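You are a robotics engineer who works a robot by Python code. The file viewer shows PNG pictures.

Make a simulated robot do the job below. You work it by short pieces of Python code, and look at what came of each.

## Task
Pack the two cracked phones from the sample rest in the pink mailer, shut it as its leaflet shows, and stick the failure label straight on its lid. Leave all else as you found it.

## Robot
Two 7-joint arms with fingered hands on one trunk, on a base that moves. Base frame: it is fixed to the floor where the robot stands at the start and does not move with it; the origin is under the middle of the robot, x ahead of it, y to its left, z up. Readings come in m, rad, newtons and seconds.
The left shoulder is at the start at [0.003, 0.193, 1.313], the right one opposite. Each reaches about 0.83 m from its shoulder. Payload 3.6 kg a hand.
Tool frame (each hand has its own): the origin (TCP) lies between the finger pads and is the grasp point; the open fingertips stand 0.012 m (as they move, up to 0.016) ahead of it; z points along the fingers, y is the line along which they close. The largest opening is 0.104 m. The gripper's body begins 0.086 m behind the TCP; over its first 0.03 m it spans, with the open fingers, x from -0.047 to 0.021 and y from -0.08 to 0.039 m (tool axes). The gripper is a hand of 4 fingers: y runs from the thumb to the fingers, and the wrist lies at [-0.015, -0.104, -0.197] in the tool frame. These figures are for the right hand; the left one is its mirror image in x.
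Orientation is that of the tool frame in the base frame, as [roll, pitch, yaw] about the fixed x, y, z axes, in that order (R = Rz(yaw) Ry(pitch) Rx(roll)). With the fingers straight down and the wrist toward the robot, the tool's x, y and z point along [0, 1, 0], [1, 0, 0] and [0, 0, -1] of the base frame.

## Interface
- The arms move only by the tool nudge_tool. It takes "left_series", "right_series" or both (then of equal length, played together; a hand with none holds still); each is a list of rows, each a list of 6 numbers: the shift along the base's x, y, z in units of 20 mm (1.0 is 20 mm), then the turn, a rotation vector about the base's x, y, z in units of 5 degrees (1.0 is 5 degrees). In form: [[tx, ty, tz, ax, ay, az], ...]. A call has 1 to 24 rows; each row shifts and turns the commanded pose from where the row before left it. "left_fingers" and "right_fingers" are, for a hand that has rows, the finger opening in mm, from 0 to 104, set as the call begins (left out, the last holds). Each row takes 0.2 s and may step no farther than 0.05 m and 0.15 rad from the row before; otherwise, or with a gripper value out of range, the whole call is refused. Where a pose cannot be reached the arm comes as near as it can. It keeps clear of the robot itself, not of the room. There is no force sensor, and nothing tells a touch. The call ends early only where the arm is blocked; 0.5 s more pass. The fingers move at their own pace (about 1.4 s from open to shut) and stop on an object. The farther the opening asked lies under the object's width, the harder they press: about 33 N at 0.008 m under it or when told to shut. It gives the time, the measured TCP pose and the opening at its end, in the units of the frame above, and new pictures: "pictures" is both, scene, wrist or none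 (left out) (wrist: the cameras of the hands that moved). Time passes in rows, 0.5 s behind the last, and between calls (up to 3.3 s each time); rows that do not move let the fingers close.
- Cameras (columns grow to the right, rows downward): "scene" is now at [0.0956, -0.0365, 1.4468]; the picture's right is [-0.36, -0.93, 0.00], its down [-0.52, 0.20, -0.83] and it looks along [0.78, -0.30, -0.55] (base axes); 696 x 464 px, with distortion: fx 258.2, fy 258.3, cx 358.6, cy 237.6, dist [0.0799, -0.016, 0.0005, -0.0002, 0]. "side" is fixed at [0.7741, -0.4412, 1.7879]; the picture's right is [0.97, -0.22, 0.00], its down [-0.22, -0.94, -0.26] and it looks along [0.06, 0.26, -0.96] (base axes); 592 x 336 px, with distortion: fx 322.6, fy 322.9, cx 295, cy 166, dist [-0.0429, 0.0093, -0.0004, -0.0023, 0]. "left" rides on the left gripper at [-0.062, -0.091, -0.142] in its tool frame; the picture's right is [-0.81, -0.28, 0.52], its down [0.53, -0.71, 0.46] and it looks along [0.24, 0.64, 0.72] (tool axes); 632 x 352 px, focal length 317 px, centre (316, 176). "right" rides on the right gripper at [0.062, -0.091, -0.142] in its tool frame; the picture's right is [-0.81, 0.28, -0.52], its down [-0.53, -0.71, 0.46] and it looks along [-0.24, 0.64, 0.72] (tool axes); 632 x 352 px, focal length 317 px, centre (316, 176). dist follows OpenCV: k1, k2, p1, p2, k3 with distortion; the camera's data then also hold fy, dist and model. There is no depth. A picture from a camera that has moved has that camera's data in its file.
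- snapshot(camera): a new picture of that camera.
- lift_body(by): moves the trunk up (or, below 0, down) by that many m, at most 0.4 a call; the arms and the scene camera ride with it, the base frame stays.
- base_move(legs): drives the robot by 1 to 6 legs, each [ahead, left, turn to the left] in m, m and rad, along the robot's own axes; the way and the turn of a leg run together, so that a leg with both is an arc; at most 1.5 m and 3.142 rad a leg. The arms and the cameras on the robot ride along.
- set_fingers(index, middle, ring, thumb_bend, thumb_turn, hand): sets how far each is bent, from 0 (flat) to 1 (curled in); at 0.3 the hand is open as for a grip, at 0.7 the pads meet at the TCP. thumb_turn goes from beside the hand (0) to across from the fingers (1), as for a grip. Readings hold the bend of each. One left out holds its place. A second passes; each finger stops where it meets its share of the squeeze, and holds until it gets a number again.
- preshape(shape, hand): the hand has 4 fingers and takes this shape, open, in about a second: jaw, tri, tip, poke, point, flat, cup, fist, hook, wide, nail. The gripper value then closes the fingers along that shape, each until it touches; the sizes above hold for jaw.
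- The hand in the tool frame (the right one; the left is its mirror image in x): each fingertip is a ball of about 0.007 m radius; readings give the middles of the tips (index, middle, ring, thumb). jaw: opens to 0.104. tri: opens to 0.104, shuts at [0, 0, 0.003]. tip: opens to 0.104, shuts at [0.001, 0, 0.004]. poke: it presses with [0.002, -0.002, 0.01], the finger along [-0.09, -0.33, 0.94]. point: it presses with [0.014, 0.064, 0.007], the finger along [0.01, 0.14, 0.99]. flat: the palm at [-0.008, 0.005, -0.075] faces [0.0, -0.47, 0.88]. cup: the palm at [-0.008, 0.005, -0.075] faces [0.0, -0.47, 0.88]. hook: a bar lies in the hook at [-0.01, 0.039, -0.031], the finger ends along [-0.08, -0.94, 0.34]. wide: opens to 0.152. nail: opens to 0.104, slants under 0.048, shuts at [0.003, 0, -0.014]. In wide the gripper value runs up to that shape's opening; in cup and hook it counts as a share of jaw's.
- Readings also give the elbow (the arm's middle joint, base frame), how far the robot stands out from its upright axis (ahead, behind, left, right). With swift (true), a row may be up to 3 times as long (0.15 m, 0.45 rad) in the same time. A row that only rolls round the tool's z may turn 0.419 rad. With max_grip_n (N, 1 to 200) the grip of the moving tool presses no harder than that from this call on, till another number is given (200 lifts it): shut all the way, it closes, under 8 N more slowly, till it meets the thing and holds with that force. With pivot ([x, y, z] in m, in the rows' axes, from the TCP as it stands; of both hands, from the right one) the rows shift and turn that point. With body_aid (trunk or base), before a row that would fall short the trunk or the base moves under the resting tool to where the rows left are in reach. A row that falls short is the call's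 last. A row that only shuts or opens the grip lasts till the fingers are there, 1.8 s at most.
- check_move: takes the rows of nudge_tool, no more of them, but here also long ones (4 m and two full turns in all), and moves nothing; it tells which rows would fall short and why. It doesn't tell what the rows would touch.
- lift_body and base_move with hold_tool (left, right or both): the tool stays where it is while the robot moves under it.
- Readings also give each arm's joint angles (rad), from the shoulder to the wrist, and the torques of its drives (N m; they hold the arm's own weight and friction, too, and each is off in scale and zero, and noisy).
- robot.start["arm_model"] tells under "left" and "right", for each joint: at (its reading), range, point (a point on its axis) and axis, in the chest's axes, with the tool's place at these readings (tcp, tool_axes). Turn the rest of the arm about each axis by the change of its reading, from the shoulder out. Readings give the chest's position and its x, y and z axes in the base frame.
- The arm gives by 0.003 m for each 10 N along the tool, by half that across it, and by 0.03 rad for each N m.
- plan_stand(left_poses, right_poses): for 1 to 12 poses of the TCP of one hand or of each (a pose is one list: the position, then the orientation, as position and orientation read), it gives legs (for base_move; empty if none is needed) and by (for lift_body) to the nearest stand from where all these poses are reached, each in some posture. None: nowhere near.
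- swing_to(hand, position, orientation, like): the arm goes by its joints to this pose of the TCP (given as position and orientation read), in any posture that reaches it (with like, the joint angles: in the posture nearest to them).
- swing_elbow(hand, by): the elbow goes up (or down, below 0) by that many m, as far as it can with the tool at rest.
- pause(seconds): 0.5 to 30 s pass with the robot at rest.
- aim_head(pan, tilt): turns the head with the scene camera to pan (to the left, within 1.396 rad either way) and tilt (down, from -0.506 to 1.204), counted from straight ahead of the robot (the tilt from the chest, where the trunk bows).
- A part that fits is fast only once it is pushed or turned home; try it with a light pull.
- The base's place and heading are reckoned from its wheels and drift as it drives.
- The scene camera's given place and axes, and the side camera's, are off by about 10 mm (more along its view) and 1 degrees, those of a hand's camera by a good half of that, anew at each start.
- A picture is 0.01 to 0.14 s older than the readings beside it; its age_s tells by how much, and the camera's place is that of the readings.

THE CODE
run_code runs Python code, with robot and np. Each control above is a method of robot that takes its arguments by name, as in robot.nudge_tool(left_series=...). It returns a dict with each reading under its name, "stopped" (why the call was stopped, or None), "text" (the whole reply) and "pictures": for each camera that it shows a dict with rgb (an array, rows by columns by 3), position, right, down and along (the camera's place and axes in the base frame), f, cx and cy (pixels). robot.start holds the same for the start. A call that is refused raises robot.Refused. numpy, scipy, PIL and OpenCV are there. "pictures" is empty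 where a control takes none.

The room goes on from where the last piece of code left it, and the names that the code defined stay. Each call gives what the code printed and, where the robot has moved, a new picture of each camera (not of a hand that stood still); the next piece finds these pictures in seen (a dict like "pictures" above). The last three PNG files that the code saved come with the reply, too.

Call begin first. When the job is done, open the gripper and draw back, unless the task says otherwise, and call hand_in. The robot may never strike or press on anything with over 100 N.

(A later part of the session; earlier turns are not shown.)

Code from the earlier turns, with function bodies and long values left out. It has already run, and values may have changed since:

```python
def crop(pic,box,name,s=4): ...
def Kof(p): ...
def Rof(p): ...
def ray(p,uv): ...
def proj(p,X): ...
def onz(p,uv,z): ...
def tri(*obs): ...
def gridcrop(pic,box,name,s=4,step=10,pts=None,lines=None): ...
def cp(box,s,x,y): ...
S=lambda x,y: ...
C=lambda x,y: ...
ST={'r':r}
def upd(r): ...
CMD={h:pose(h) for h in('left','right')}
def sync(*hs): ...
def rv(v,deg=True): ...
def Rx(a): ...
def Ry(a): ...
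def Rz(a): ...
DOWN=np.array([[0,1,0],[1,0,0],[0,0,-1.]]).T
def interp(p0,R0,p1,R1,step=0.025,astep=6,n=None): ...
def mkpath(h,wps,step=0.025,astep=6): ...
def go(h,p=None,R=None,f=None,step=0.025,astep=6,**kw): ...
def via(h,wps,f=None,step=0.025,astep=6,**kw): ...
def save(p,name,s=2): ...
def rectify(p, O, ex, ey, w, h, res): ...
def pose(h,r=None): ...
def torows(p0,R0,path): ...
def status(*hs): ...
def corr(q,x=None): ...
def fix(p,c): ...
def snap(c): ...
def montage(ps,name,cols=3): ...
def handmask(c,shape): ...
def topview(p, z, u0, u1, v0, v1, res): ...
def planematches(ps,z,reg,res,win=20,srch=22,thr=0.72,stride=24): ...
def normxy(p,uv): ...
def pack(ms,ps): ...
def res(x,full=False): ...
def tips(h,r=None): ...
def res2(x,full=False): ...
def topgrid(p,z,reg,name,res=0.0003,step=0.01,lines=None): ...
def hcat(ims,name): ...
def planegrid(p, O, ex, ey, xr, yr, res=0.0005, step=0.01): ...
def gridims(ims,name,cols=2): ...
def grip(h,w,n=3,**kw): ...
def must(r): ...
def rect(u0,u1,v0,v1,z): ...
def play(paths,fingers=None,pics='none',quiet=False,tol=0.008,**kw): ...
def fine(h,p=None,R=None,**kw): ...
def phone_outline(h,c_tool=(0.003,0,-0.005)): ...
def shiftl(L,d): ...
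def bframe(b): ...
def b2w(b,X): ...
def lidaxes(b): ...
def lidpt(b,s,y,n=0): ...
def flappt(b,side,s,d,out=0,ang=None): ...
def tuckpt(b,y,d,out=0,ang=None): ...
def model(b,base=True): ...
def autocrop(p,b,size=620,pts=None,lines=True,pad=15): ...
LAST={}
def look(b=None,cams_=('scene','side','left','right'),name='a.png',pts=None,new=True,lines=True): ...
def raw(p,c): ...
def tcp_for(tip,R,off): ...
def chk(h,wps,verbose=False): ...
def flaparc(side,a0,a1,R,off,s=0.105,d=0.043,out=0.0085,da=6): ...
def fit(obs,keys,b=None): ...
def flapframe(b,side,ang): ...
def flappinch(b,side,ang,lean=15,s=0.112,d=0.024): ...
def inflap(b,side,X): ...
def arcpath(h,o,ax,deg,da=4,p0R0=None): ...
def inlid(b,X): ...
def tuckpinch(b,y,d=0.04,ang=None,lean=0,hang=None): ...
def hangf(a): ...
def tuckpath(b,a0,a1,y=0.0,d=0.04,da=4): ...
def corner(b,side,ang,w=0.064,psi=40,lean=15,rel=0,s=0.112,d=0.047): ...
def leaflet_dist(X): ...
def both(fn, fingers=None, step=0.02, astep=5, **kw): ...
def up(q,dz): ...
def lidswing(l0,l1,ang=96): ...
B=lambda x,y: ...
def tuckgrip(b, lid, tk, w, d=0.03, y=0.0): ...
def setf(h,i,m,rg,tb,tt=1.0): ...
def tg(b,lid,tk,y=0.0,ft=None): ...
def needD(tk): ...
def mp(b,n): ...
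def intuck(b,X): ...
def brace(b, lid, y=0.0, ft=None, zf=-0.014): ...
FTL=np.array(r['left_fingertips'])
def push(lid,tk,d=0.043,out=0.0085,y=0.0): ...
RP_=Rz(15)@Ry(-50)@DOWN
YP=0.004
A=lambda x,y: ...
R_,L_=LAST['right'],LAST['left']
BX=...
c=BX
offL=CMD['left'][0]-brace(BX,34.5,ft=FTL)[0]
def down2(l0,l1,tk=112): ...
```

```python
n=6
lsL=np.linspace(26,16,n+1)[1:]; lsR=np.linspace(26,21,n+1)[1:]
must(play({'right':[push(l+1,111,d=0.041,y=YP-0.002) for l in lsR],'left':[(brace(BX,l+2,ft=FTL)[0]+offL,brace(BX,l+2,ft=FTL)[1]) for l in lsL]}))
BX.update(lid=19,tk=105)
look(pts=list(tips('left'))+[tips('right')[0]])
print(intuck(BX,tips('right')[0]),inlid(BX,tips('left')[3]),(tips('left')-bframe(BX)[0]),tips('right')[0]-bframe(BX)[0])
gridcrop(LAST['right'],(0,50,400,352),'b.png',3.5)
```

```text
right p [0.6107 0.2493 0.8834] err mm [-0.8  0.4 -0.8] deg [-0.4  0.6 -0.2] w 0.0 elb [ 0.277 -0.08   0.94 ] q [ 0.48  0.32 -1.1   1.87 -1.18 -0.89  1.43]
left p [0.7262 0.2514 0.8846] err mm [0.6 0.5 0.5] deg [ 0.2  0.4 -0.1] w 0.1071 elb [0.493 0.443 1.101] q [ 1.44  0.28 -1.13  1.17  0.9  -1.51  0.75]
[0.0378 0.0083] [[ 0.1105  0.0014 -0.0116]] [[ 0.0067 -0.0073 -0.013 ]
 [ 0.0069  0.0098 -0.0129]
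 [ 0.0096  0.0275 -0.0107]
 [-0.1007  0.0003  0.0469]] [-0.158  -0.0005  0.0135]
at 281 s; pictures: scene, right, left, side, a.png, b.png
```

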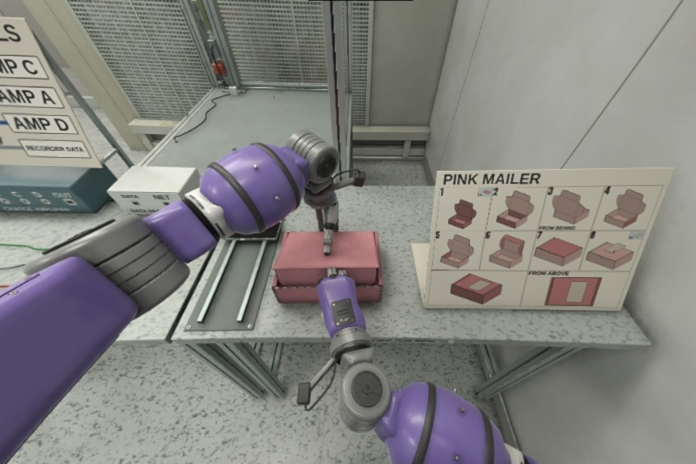

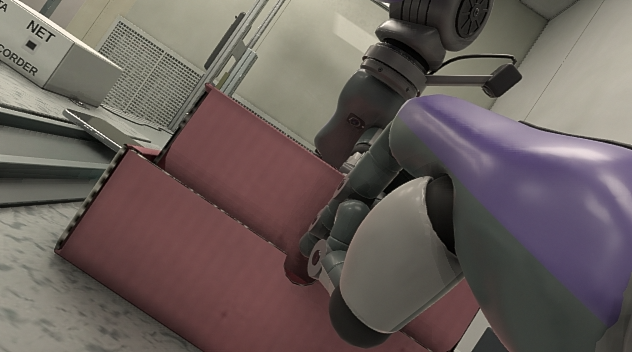

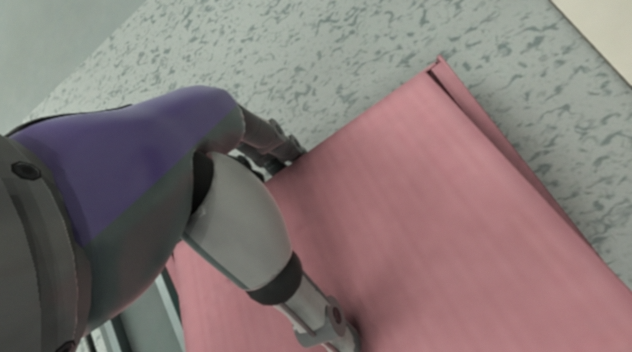

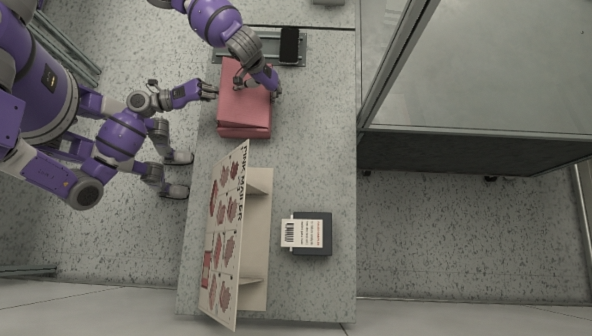

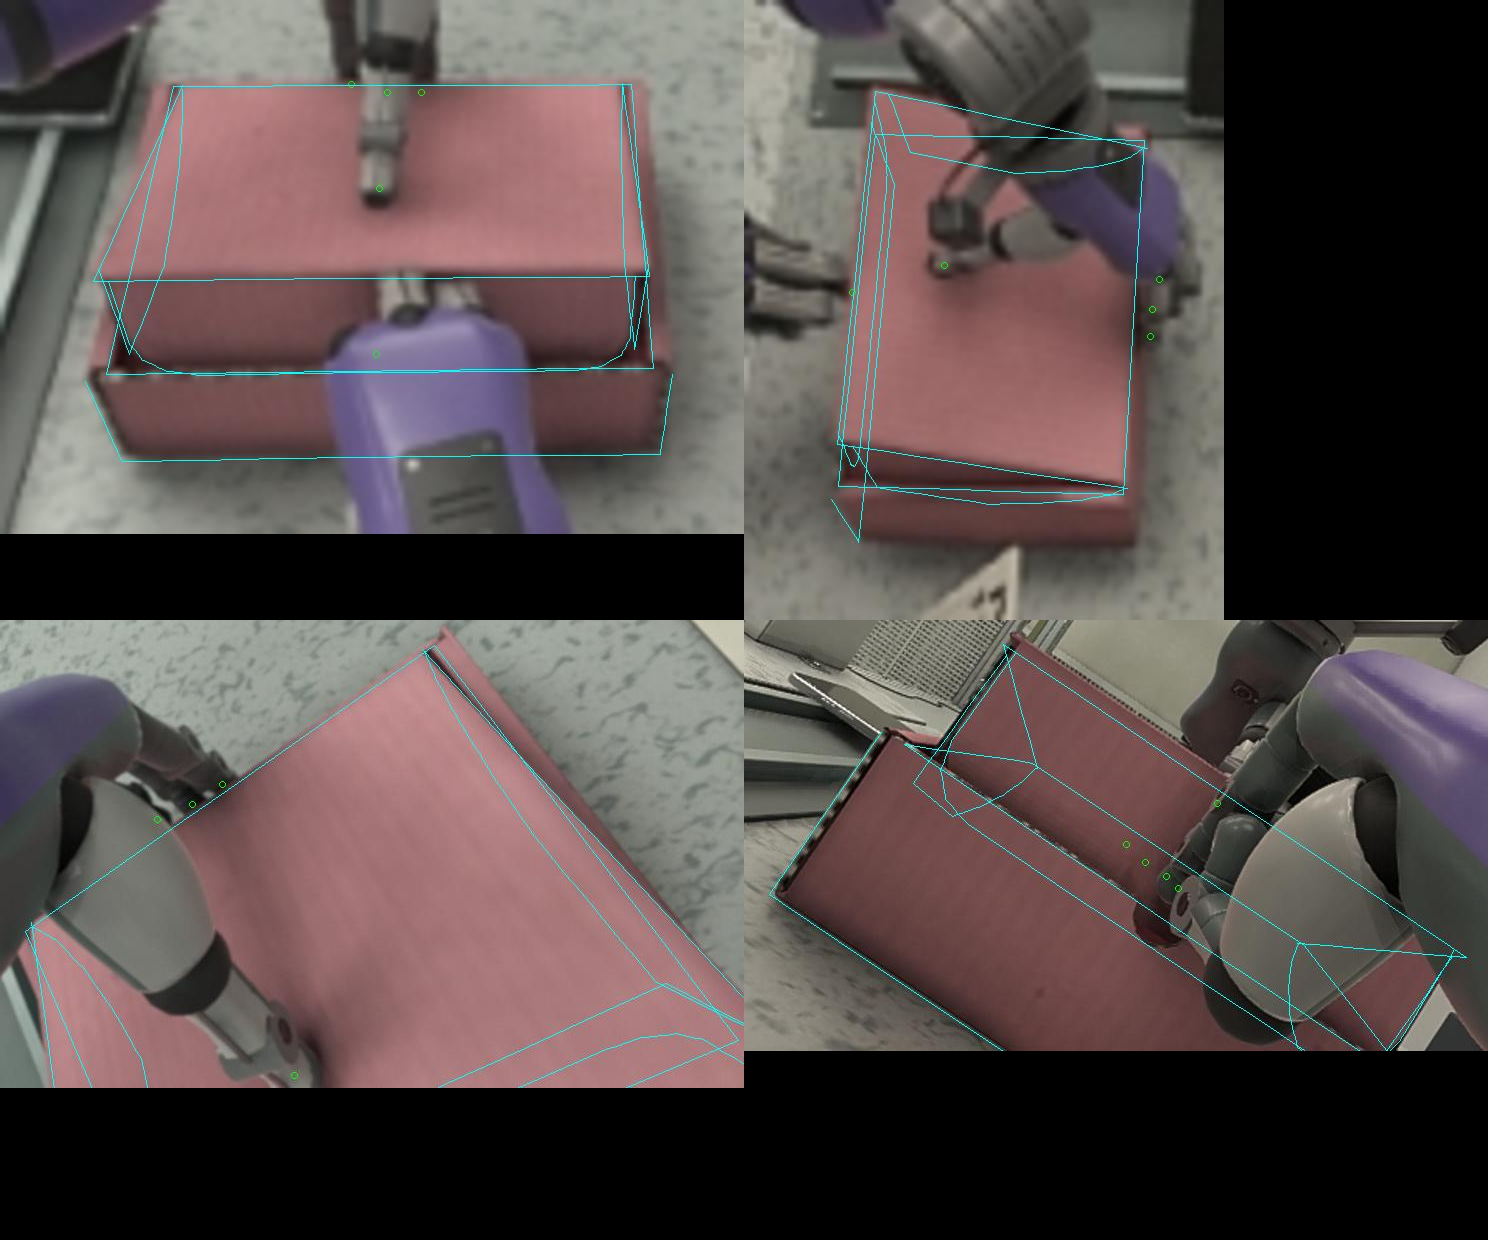

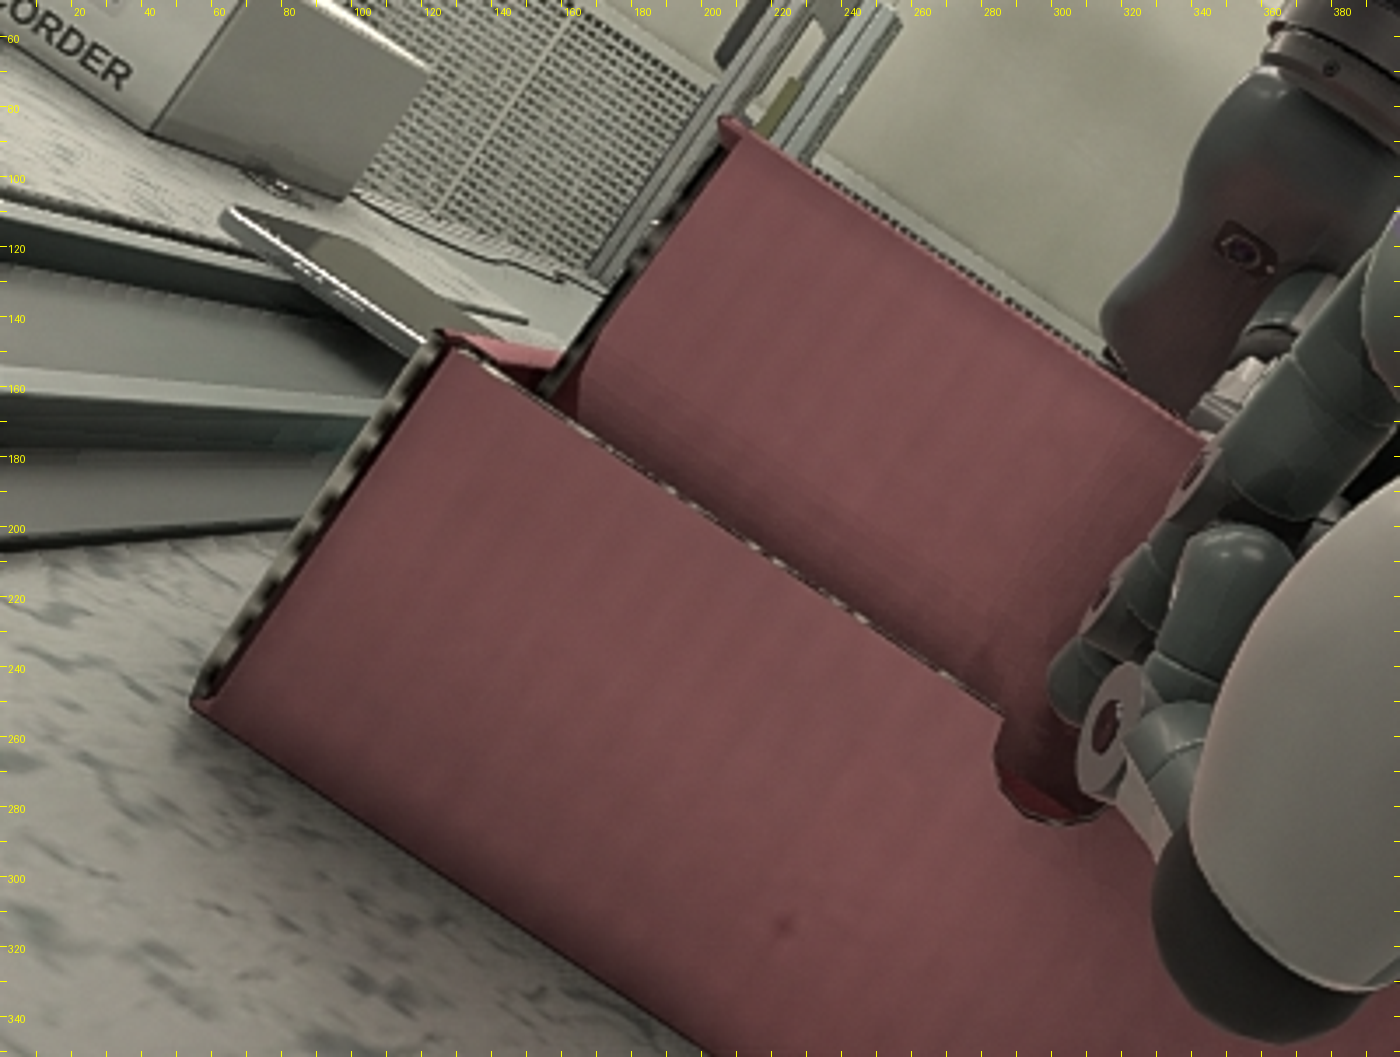

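```python
pr=CMD['right'][0]
lsL=np.linspace(16,11,5)[1:]
must(play({'right':[(pr+np.array([-0.003,0,0.0005])*k,RP_) for k in range(1,5)],'left':[(brace(BX,l+2,ft=FTL)[0]+offL,brace(BX,l+2,ft=FTL)[1]) for l in lsL]}))
must(go('right',pr+[-0.04,-0.02,0.02],step=0.01))
lsL=np.linspace(11,1,7)[1:]
must(play({'left':[(brace(BX,l+2,ft=FTL)[0]+offL,brace(BX,l+2,ft=FTL)[1]) for l in lsL]}))
BX.update(lid=5,tk=93)
look(pts=list(tips('left')))
print(inlid(BX,tips('left')[3]),(tips('left')-bframe(BX)[0]))
```

```text
right p [0.5985 0.2488 0.8863] err mm [-1.  -0.1  0.1] deg [-0.3  0.3 -0.2] w 0.0 elb [ 0.266 -0.082  0.939] q [ 0.46  0.32 -1.1   1.9  -1.2  -0.9   1.42]
left p [0.7242 0.251  0.8802] err mm [0.8 0.1 0. ] deg [ 0.2  0.5 -0.2] w 0.1058 elb [0.486 0.456 1.095] q [ 1.4   0.33 -1.14  1.28  0.84 -1.47  0.82]
right p [0.5704 0.2287 0.9031] err mm [-1.1 -0.1 -1.1] deg [-0.3  0.5 -0.2] w 0.0 elb [ 0.249 -0.109  0.946] q [ 0.41  0.41 -1.12  2.05 -1.19 -0.95  1.37]
left p [0.7202 0.2516 0.8711] err mm [ 0.   0.7 -0.8] deg [ 0.5  0.5 -0.1] w 0.1064 elb [0.472 0.477 1.086] q [ 1.34  0.4  -1.18  1.46  0.7  -1.4   0.95]
[[ 0.1111  0.0012 -0.0076]] [[ 0.0075 -0.0056 -0.0137]
 [ 0.0068  0.0132 -0.0132]
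 [ 0.0086  0.0277 -0.011 ]
 [-0.1101 -0.0001  0.0173]]
at 286 s; pictures: scene, right, left, side, a.png
```

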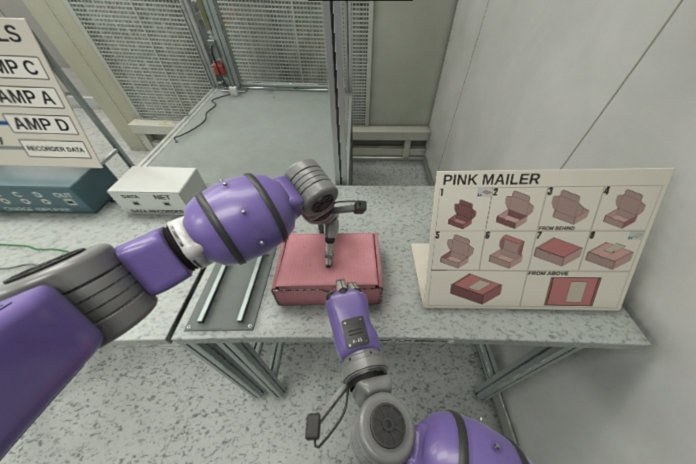

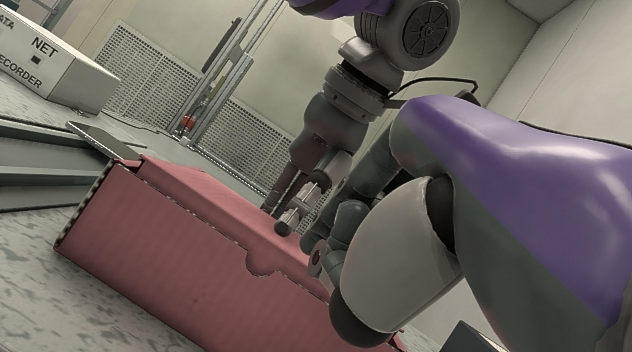

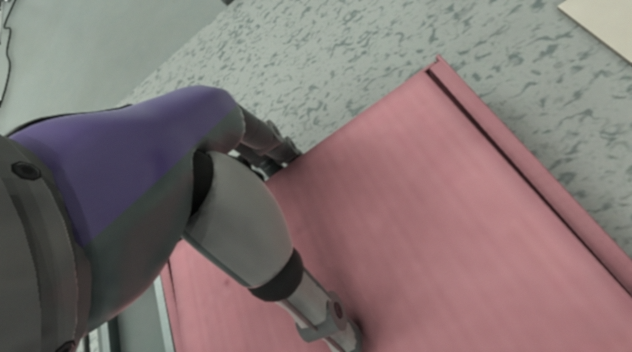

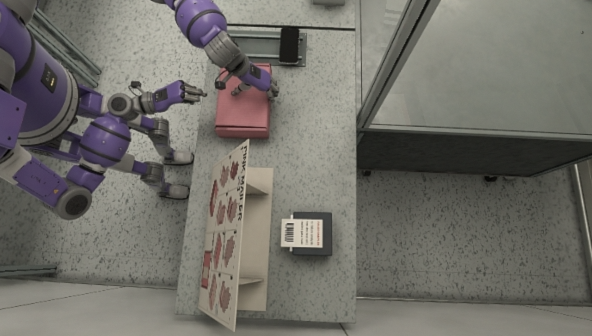

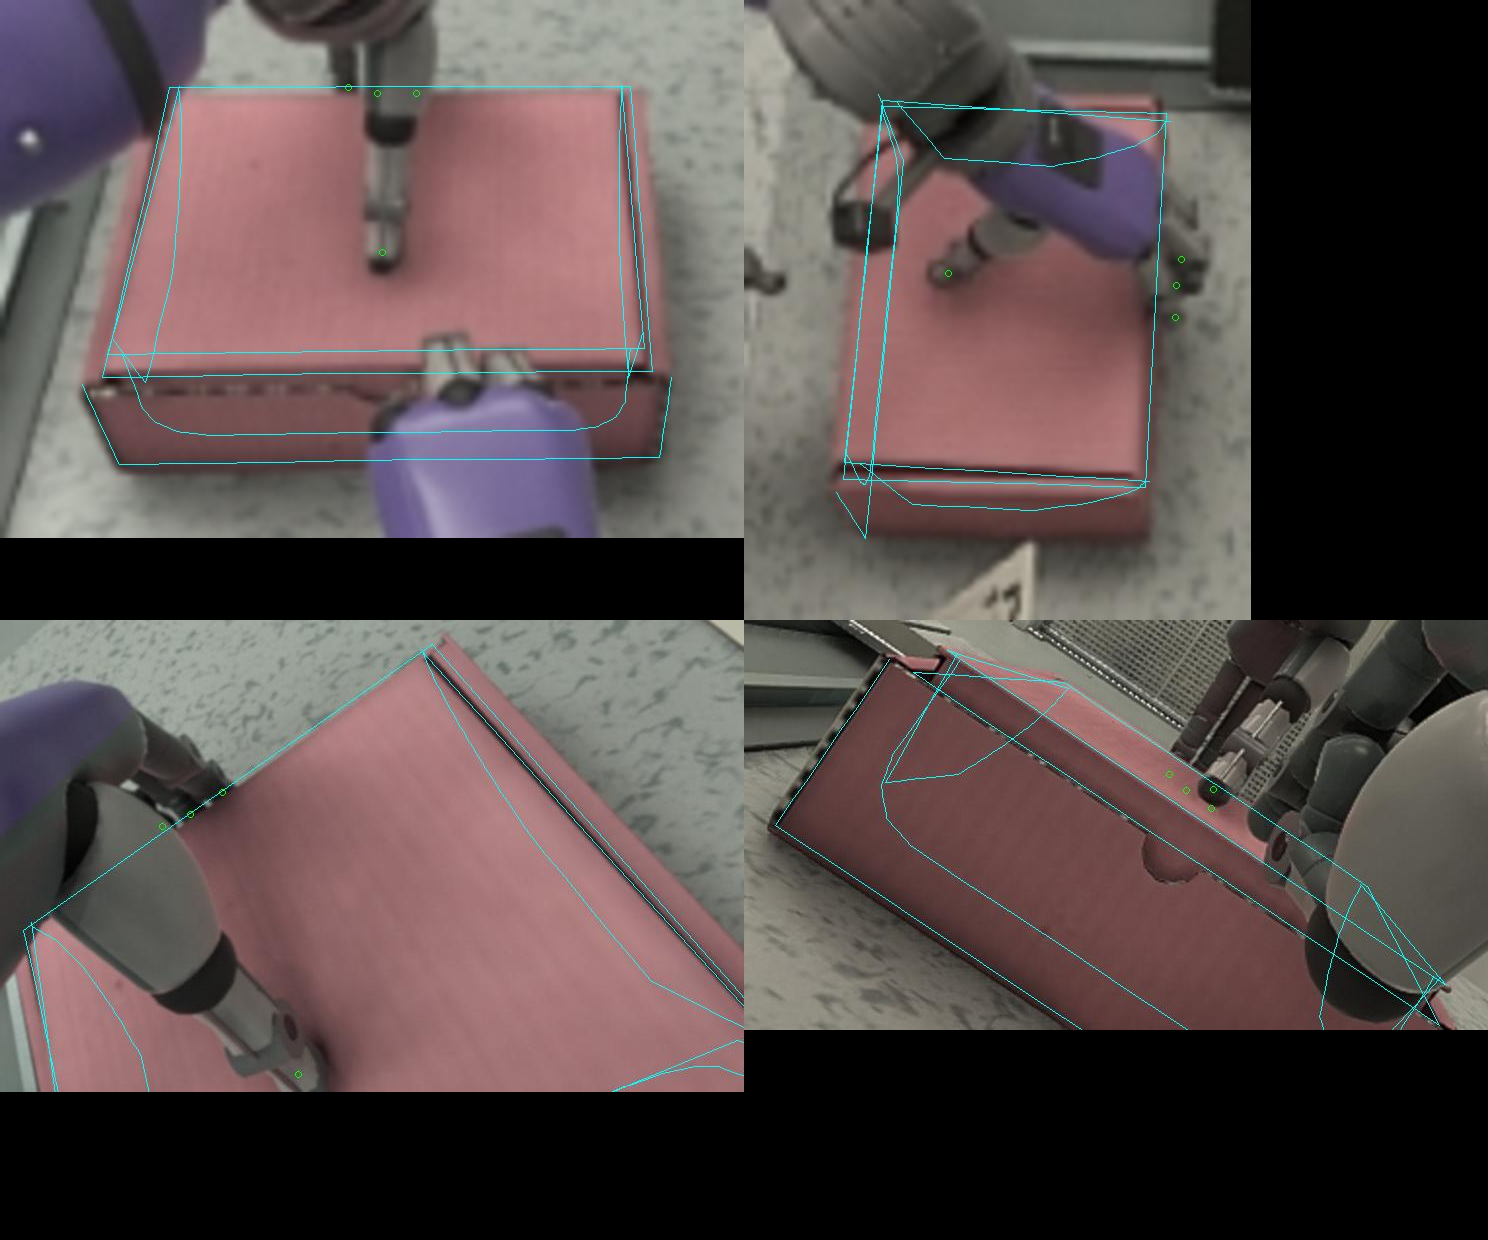

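```python
lsL=np.linspace(1,-6,7)[1:]
must(play({'left':[(brace(BX,l+2,ft=FTL)[0]+offL+[0.002,0,0],brace(BX,l+2,ft=FTL)[1]) for l in lsL]}))
upd(robot.pause(seconds=2))
BX.update(lid=0,tk=90,u=0.7675)
look(pts=list(tips('left')))
print(inlid(BX,tips('left')[3]),(tips('left')-bframe(BX)[0]))
gridcrop(LAST['right'],(0,100,420,352),'b.png',3.5)
```

```text
left p [0.7209 0.2509 0.8663] err mm [0.2 0.1 0.6] deg [ 0.3  0.7 -0.2] w 0.107 elb [0.461 0.489 1.08 ] q [ 1.3   0.44 -1.2   1.55  0.57 -1.34  1.02]
[[ 0.1086 -0.0002 -0.0063]] [[ 0.012  -0.0062 -0.0123]
 [ 0.0113  0.0126 -0.0118]
 [ 0.0129  0.0271 -0.0096]
 [-0.1085 -0.0015  0.0063]]
at 289 s; pictures: scene, left, side, a.png, b.png
```

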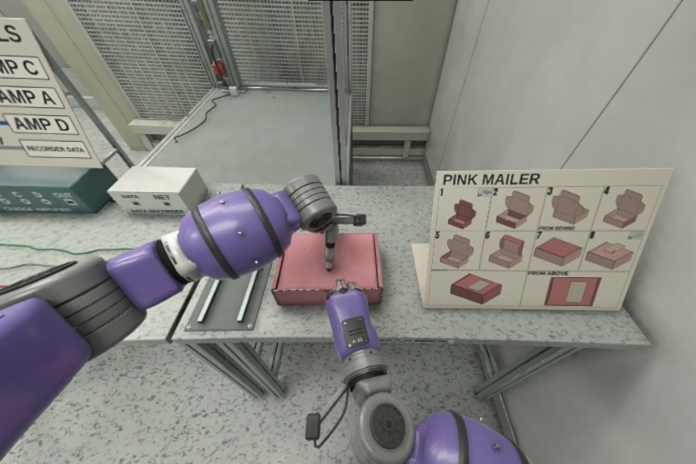

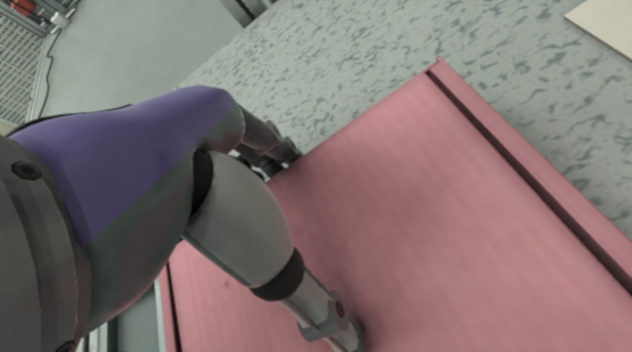

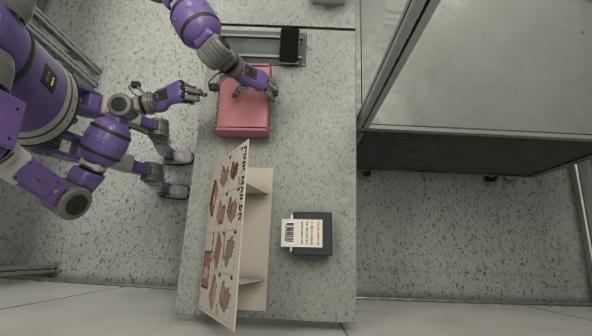

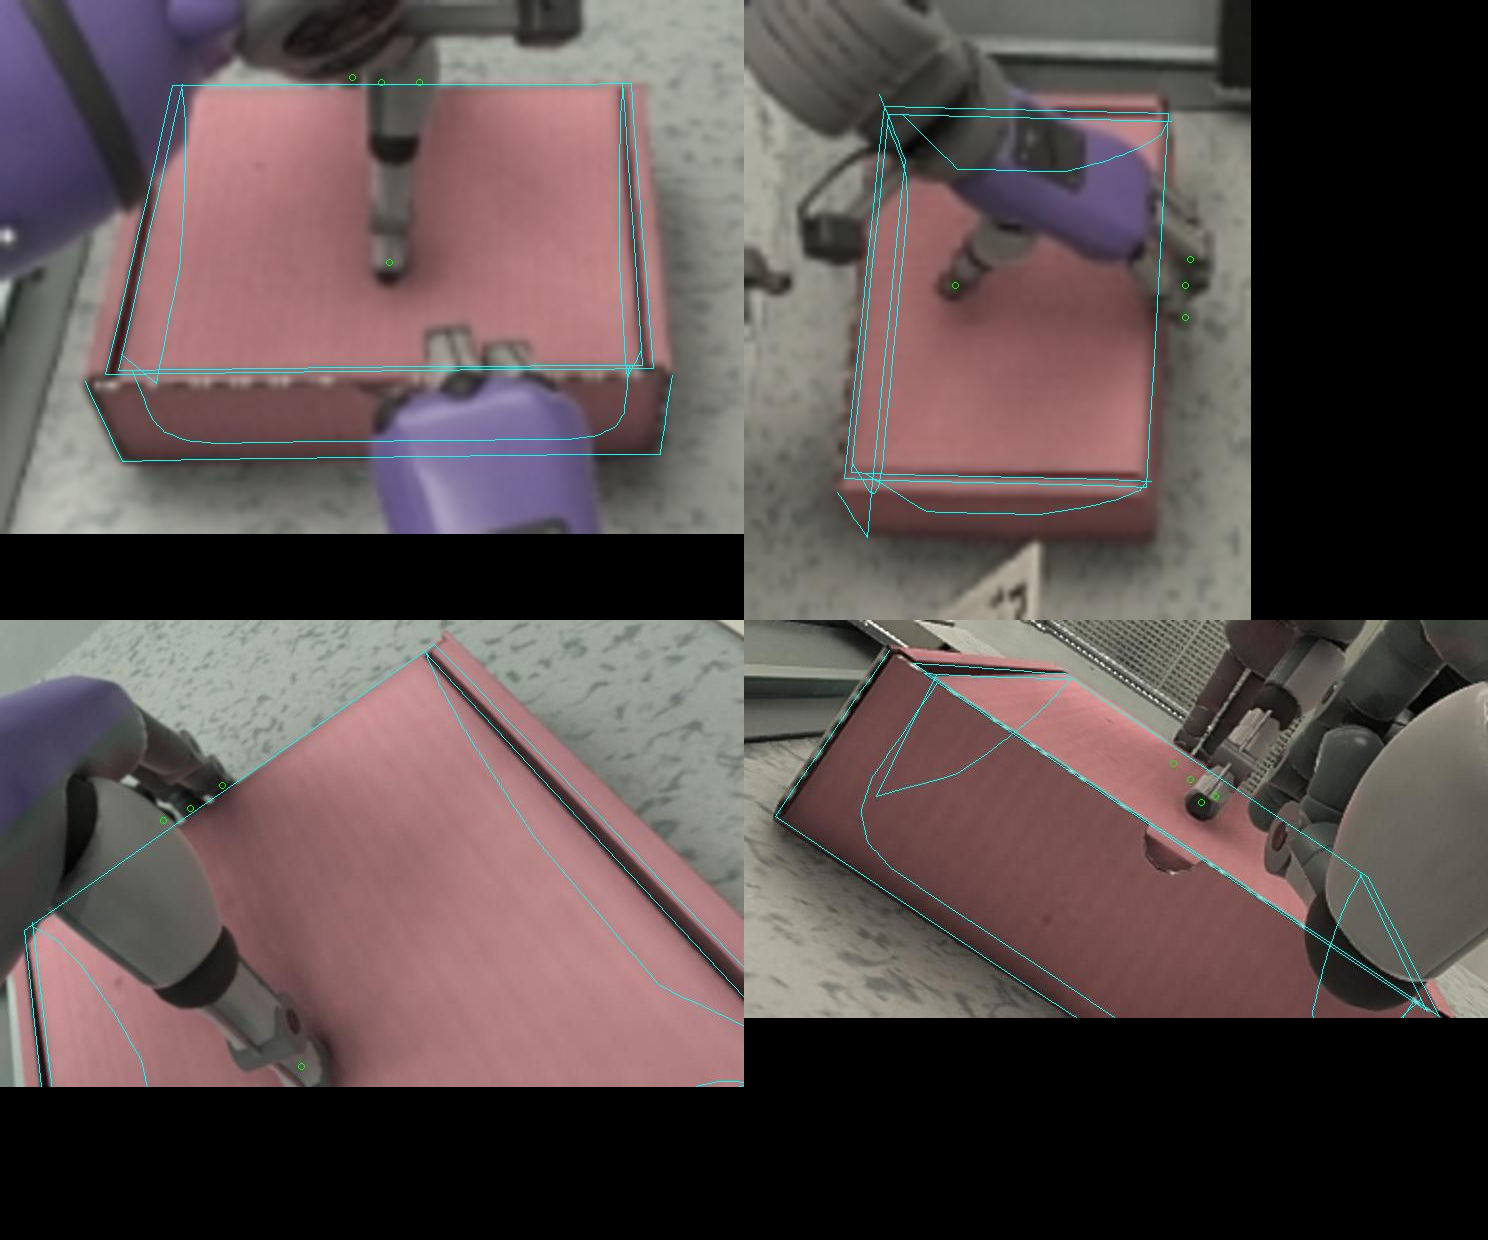

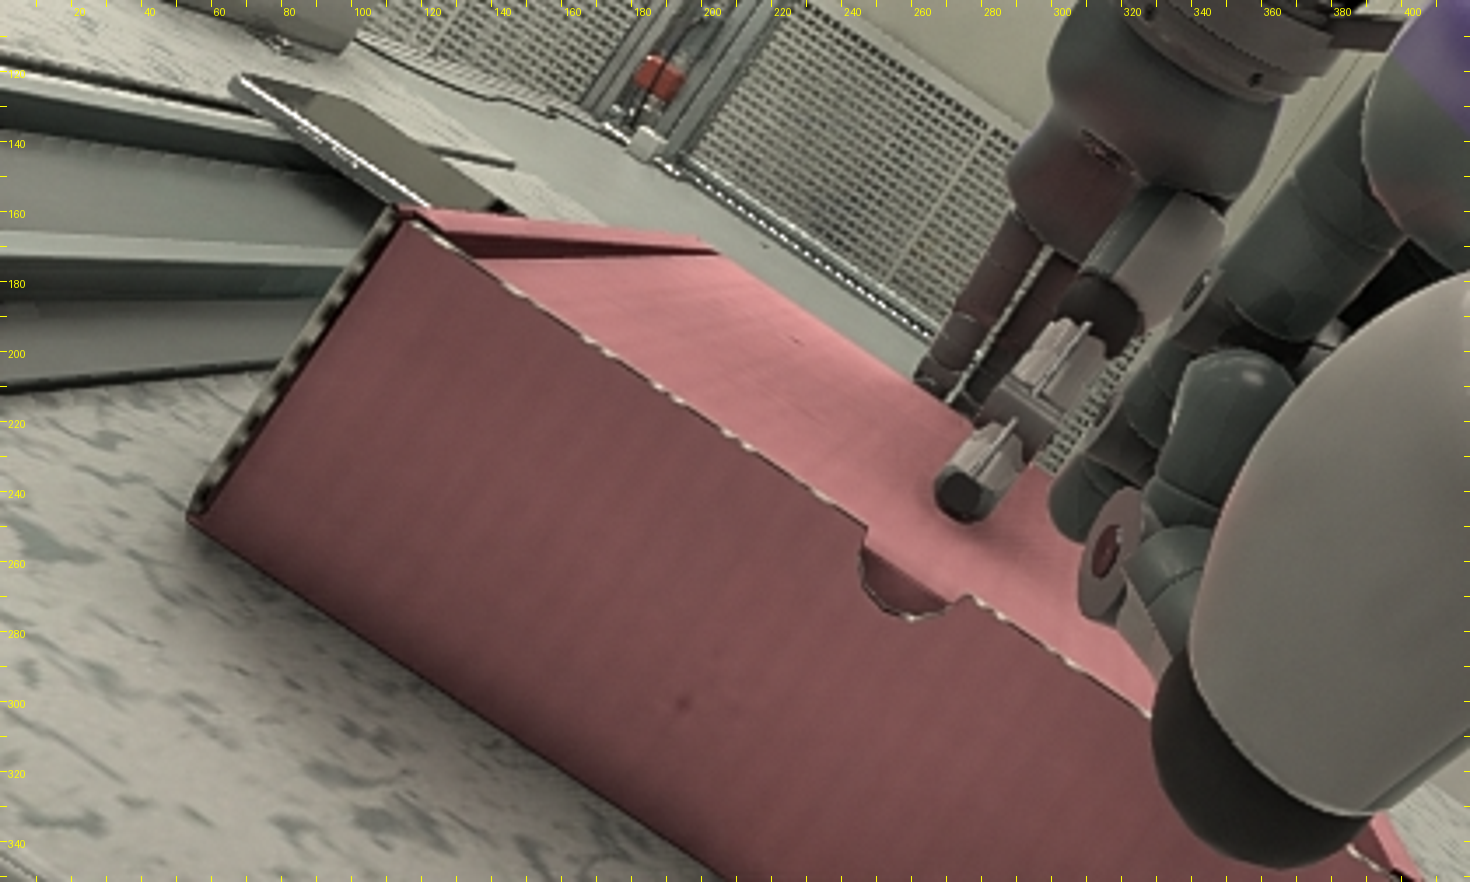

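```python
p_,R_=CMD['left']
must(via('left',[(p_+[0.005,0,0.012],R_),(p_+[0.008,0,0.06],R_)],step=0.005))
must(go('left',[0.66,0.42,1.0],Rz(-20)@DOWN))
upd(robot.pause(seconds=10))
look()
gridcrop(LAST['right'],(0,100,420,352),'b.png',3.5)
```

```text
left p [0.728  0.2509 0.9227] err mm [-0.8 -0.  -3. ] deg [ 0.2  0.4 -0.3] w 0.1035 elb [0.475 0.493 1.102] q [ 1.4   0.46 -1.17  1.61  0.66 -1.45  1.01]
left p [0.6578 0.4183 0.9975] err mm [-2.2 -1.7 -2.5] deg [ 0.4  0.2 -0.2] w 0.1036 elb [0.347 0.652 1.166] q [ 1.31  1.15 -0.98  2.06  1.06 -1.13  0.5 ]
at 304 s; pictures: scene, left, side, a.png, b.png
```

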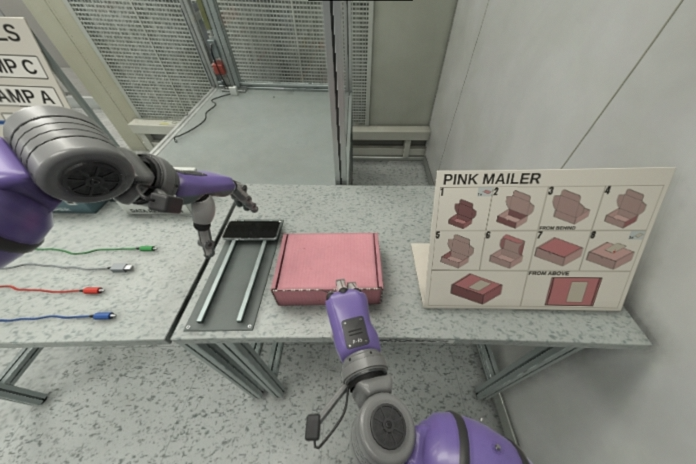

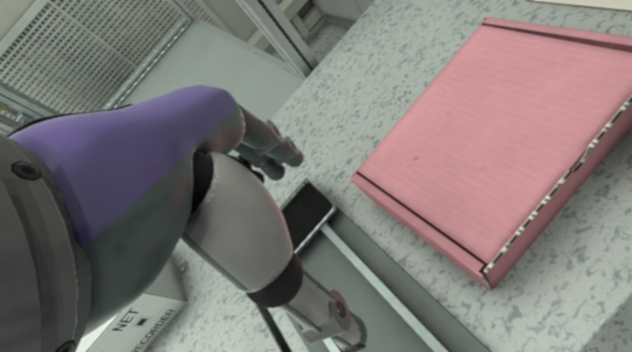

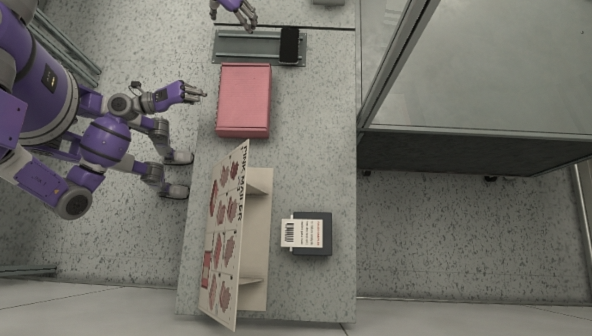

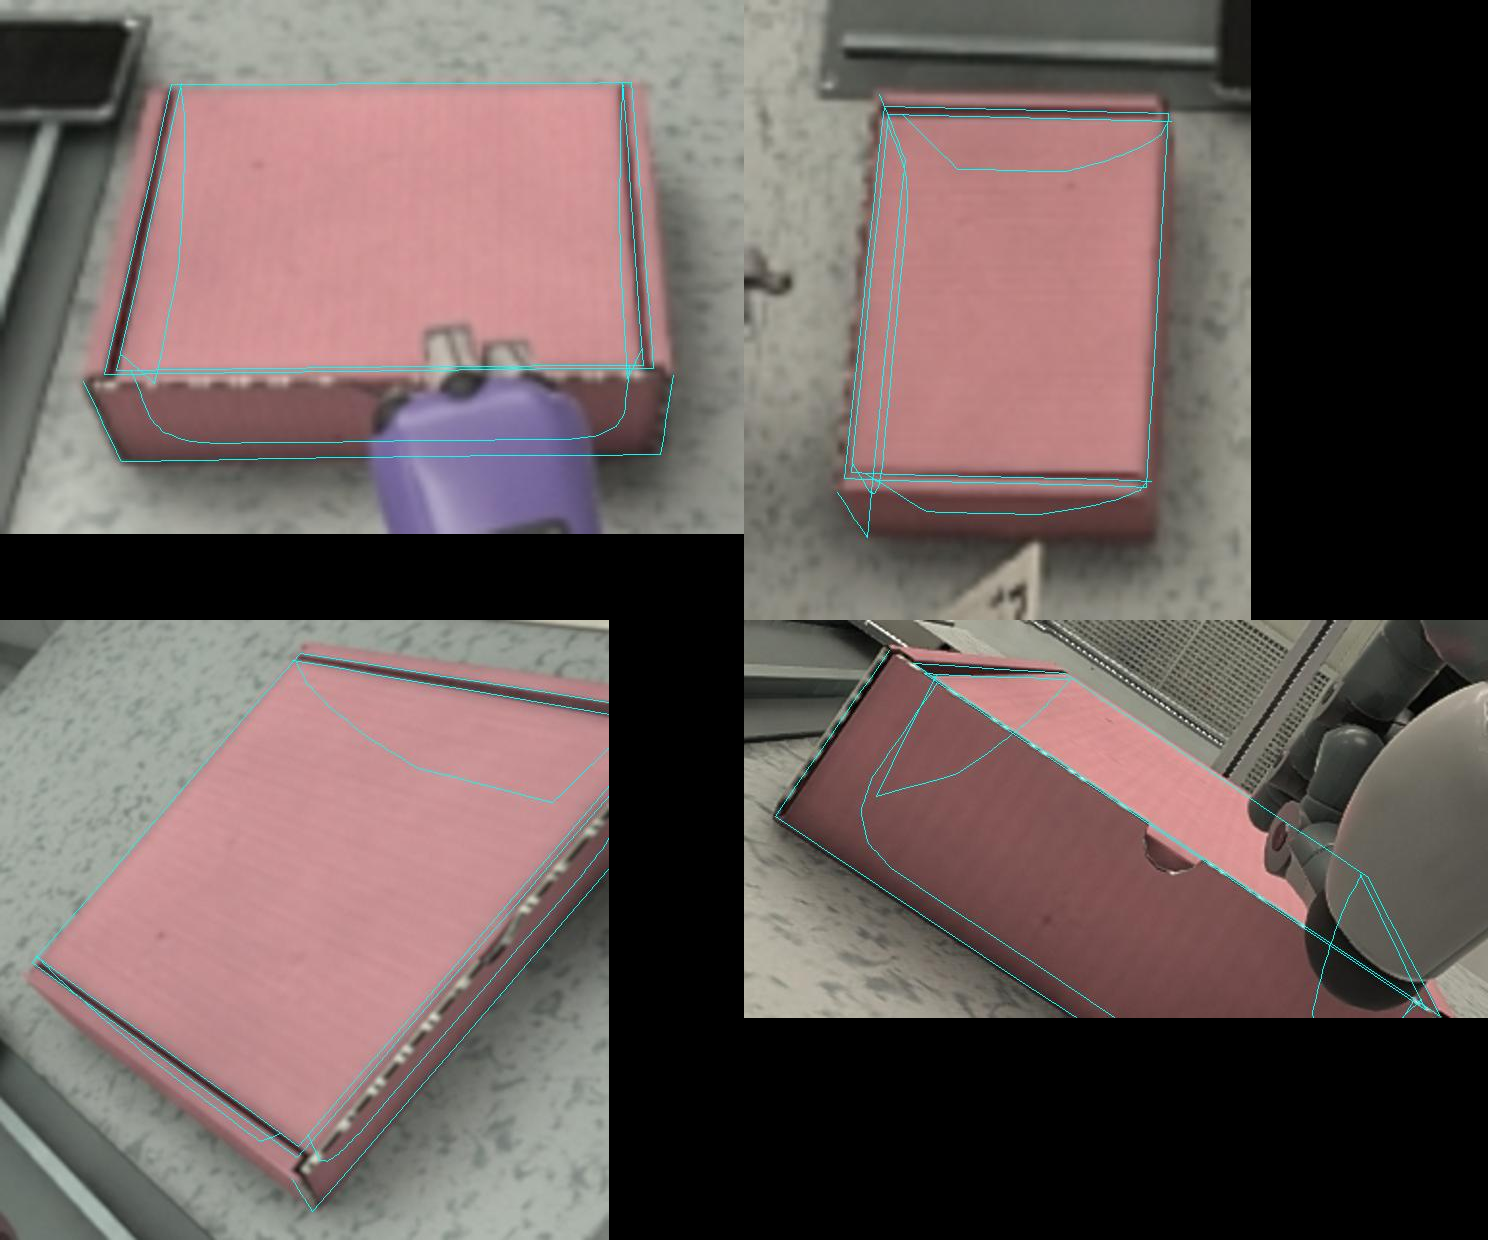

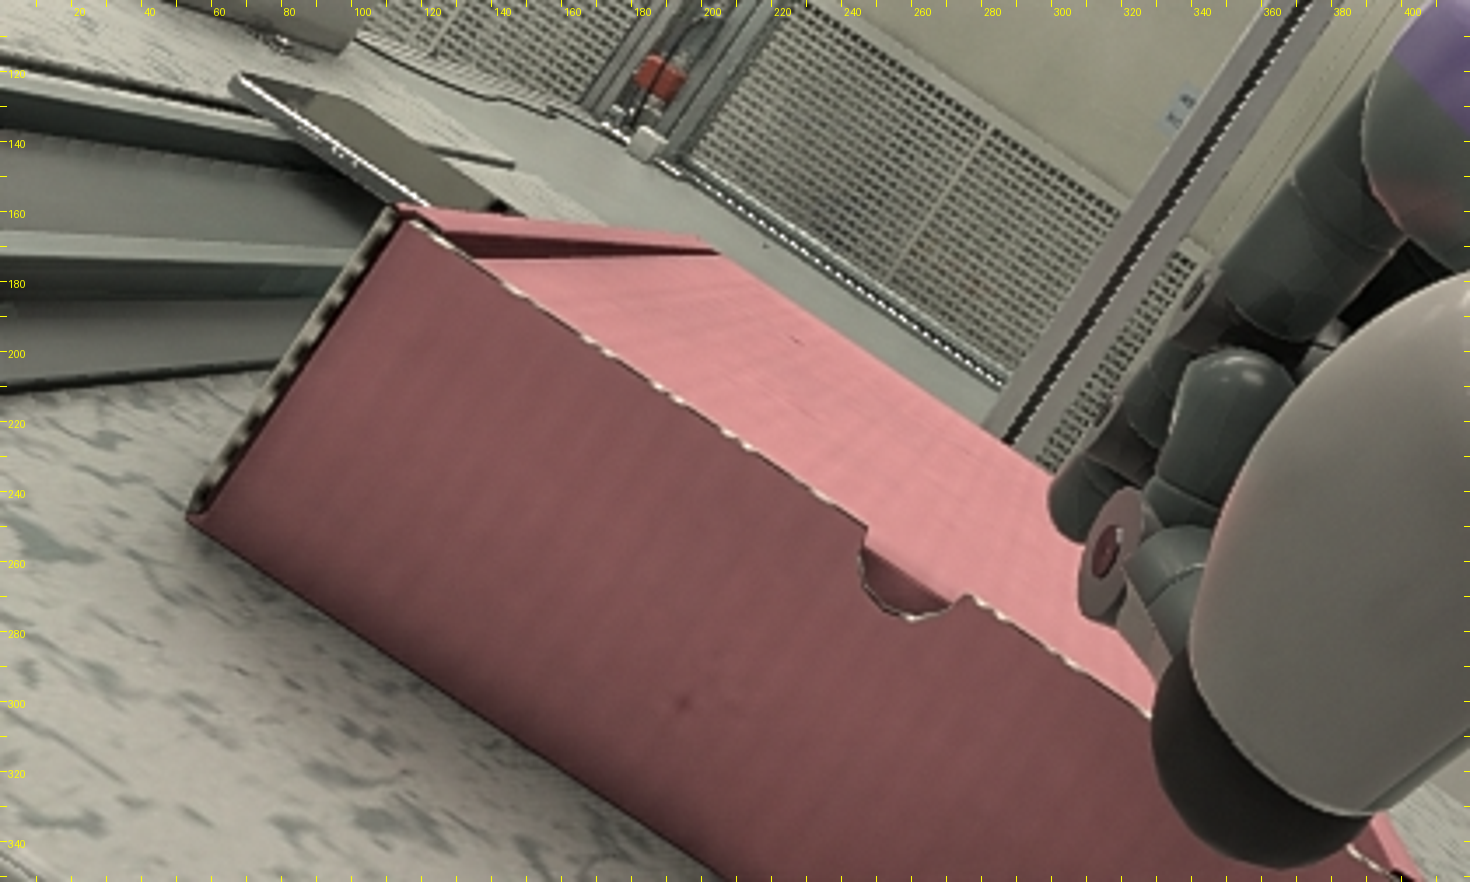

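```python
must(go('right',[0.56,0.13,0.90],Rz(15)@Ry(-50)@DOWN))
LV=[]
for q in[([0.76,0.22,0.97],Rz(-35)@DOWN),([0.83,0.14,0.95],Rz(-35)@Rx(-15)@DOWN),([0.86,0.16,0.90],Rz(-50)@Rx(-10)@Ry(-25)@DOWN)]:
    if not chk('left',[q]): continue
    must(go('left',*q)); upd(robot.pause(seconds=0.5)); LV.append(snap('left'))
montage(LV,'a.png',2)
SD=snap('side'); gridcrop(SD,(235,160,350,275),'b.png',9)
```

```text
right p [0.5587 0.1318 0.9004] err mm [-1.3  1.8  0.4] deg [-0.2  0.4 -0. ] w 0.0 elb [ 0.23  -0.197  0.992] q [ 0.31  0.73 -1.03  2.19 -1.23 -0.9   1.59]
left p [0.7603 0.2196 0.9696] err mm [ 0.3 -0.4 -0.4] deg [ 0.5  0.2 -0.1] w 0.1036 elb [0.485 0.498 1.124] q [ 1.48  0.47 -1.12  1.51  0.96 -1.15  0.31]
left p [0.8297 0.141  0.9489] err mm [-0.3  1.  -1.1] deg [ 0.3 -0.  -0.2] w 0.1036 elb [0.519 0.371 1.144] q [ 1.57  0.04 -1.    0.67  1.25 -0.99 -0.12]
left p [0.861  0.1603 0.8989] err mm [ 1.   0.3 -1.1] deg [ 0.4 -0.   0. ] w 0.1036 elb [0.501 0.371 1.102] q [ 1.39  0.04 -0.68  0.48  1.61 -0.75 -1.07]
at 312 s; pictures: scene, right, left, side, a.png, b.png
```

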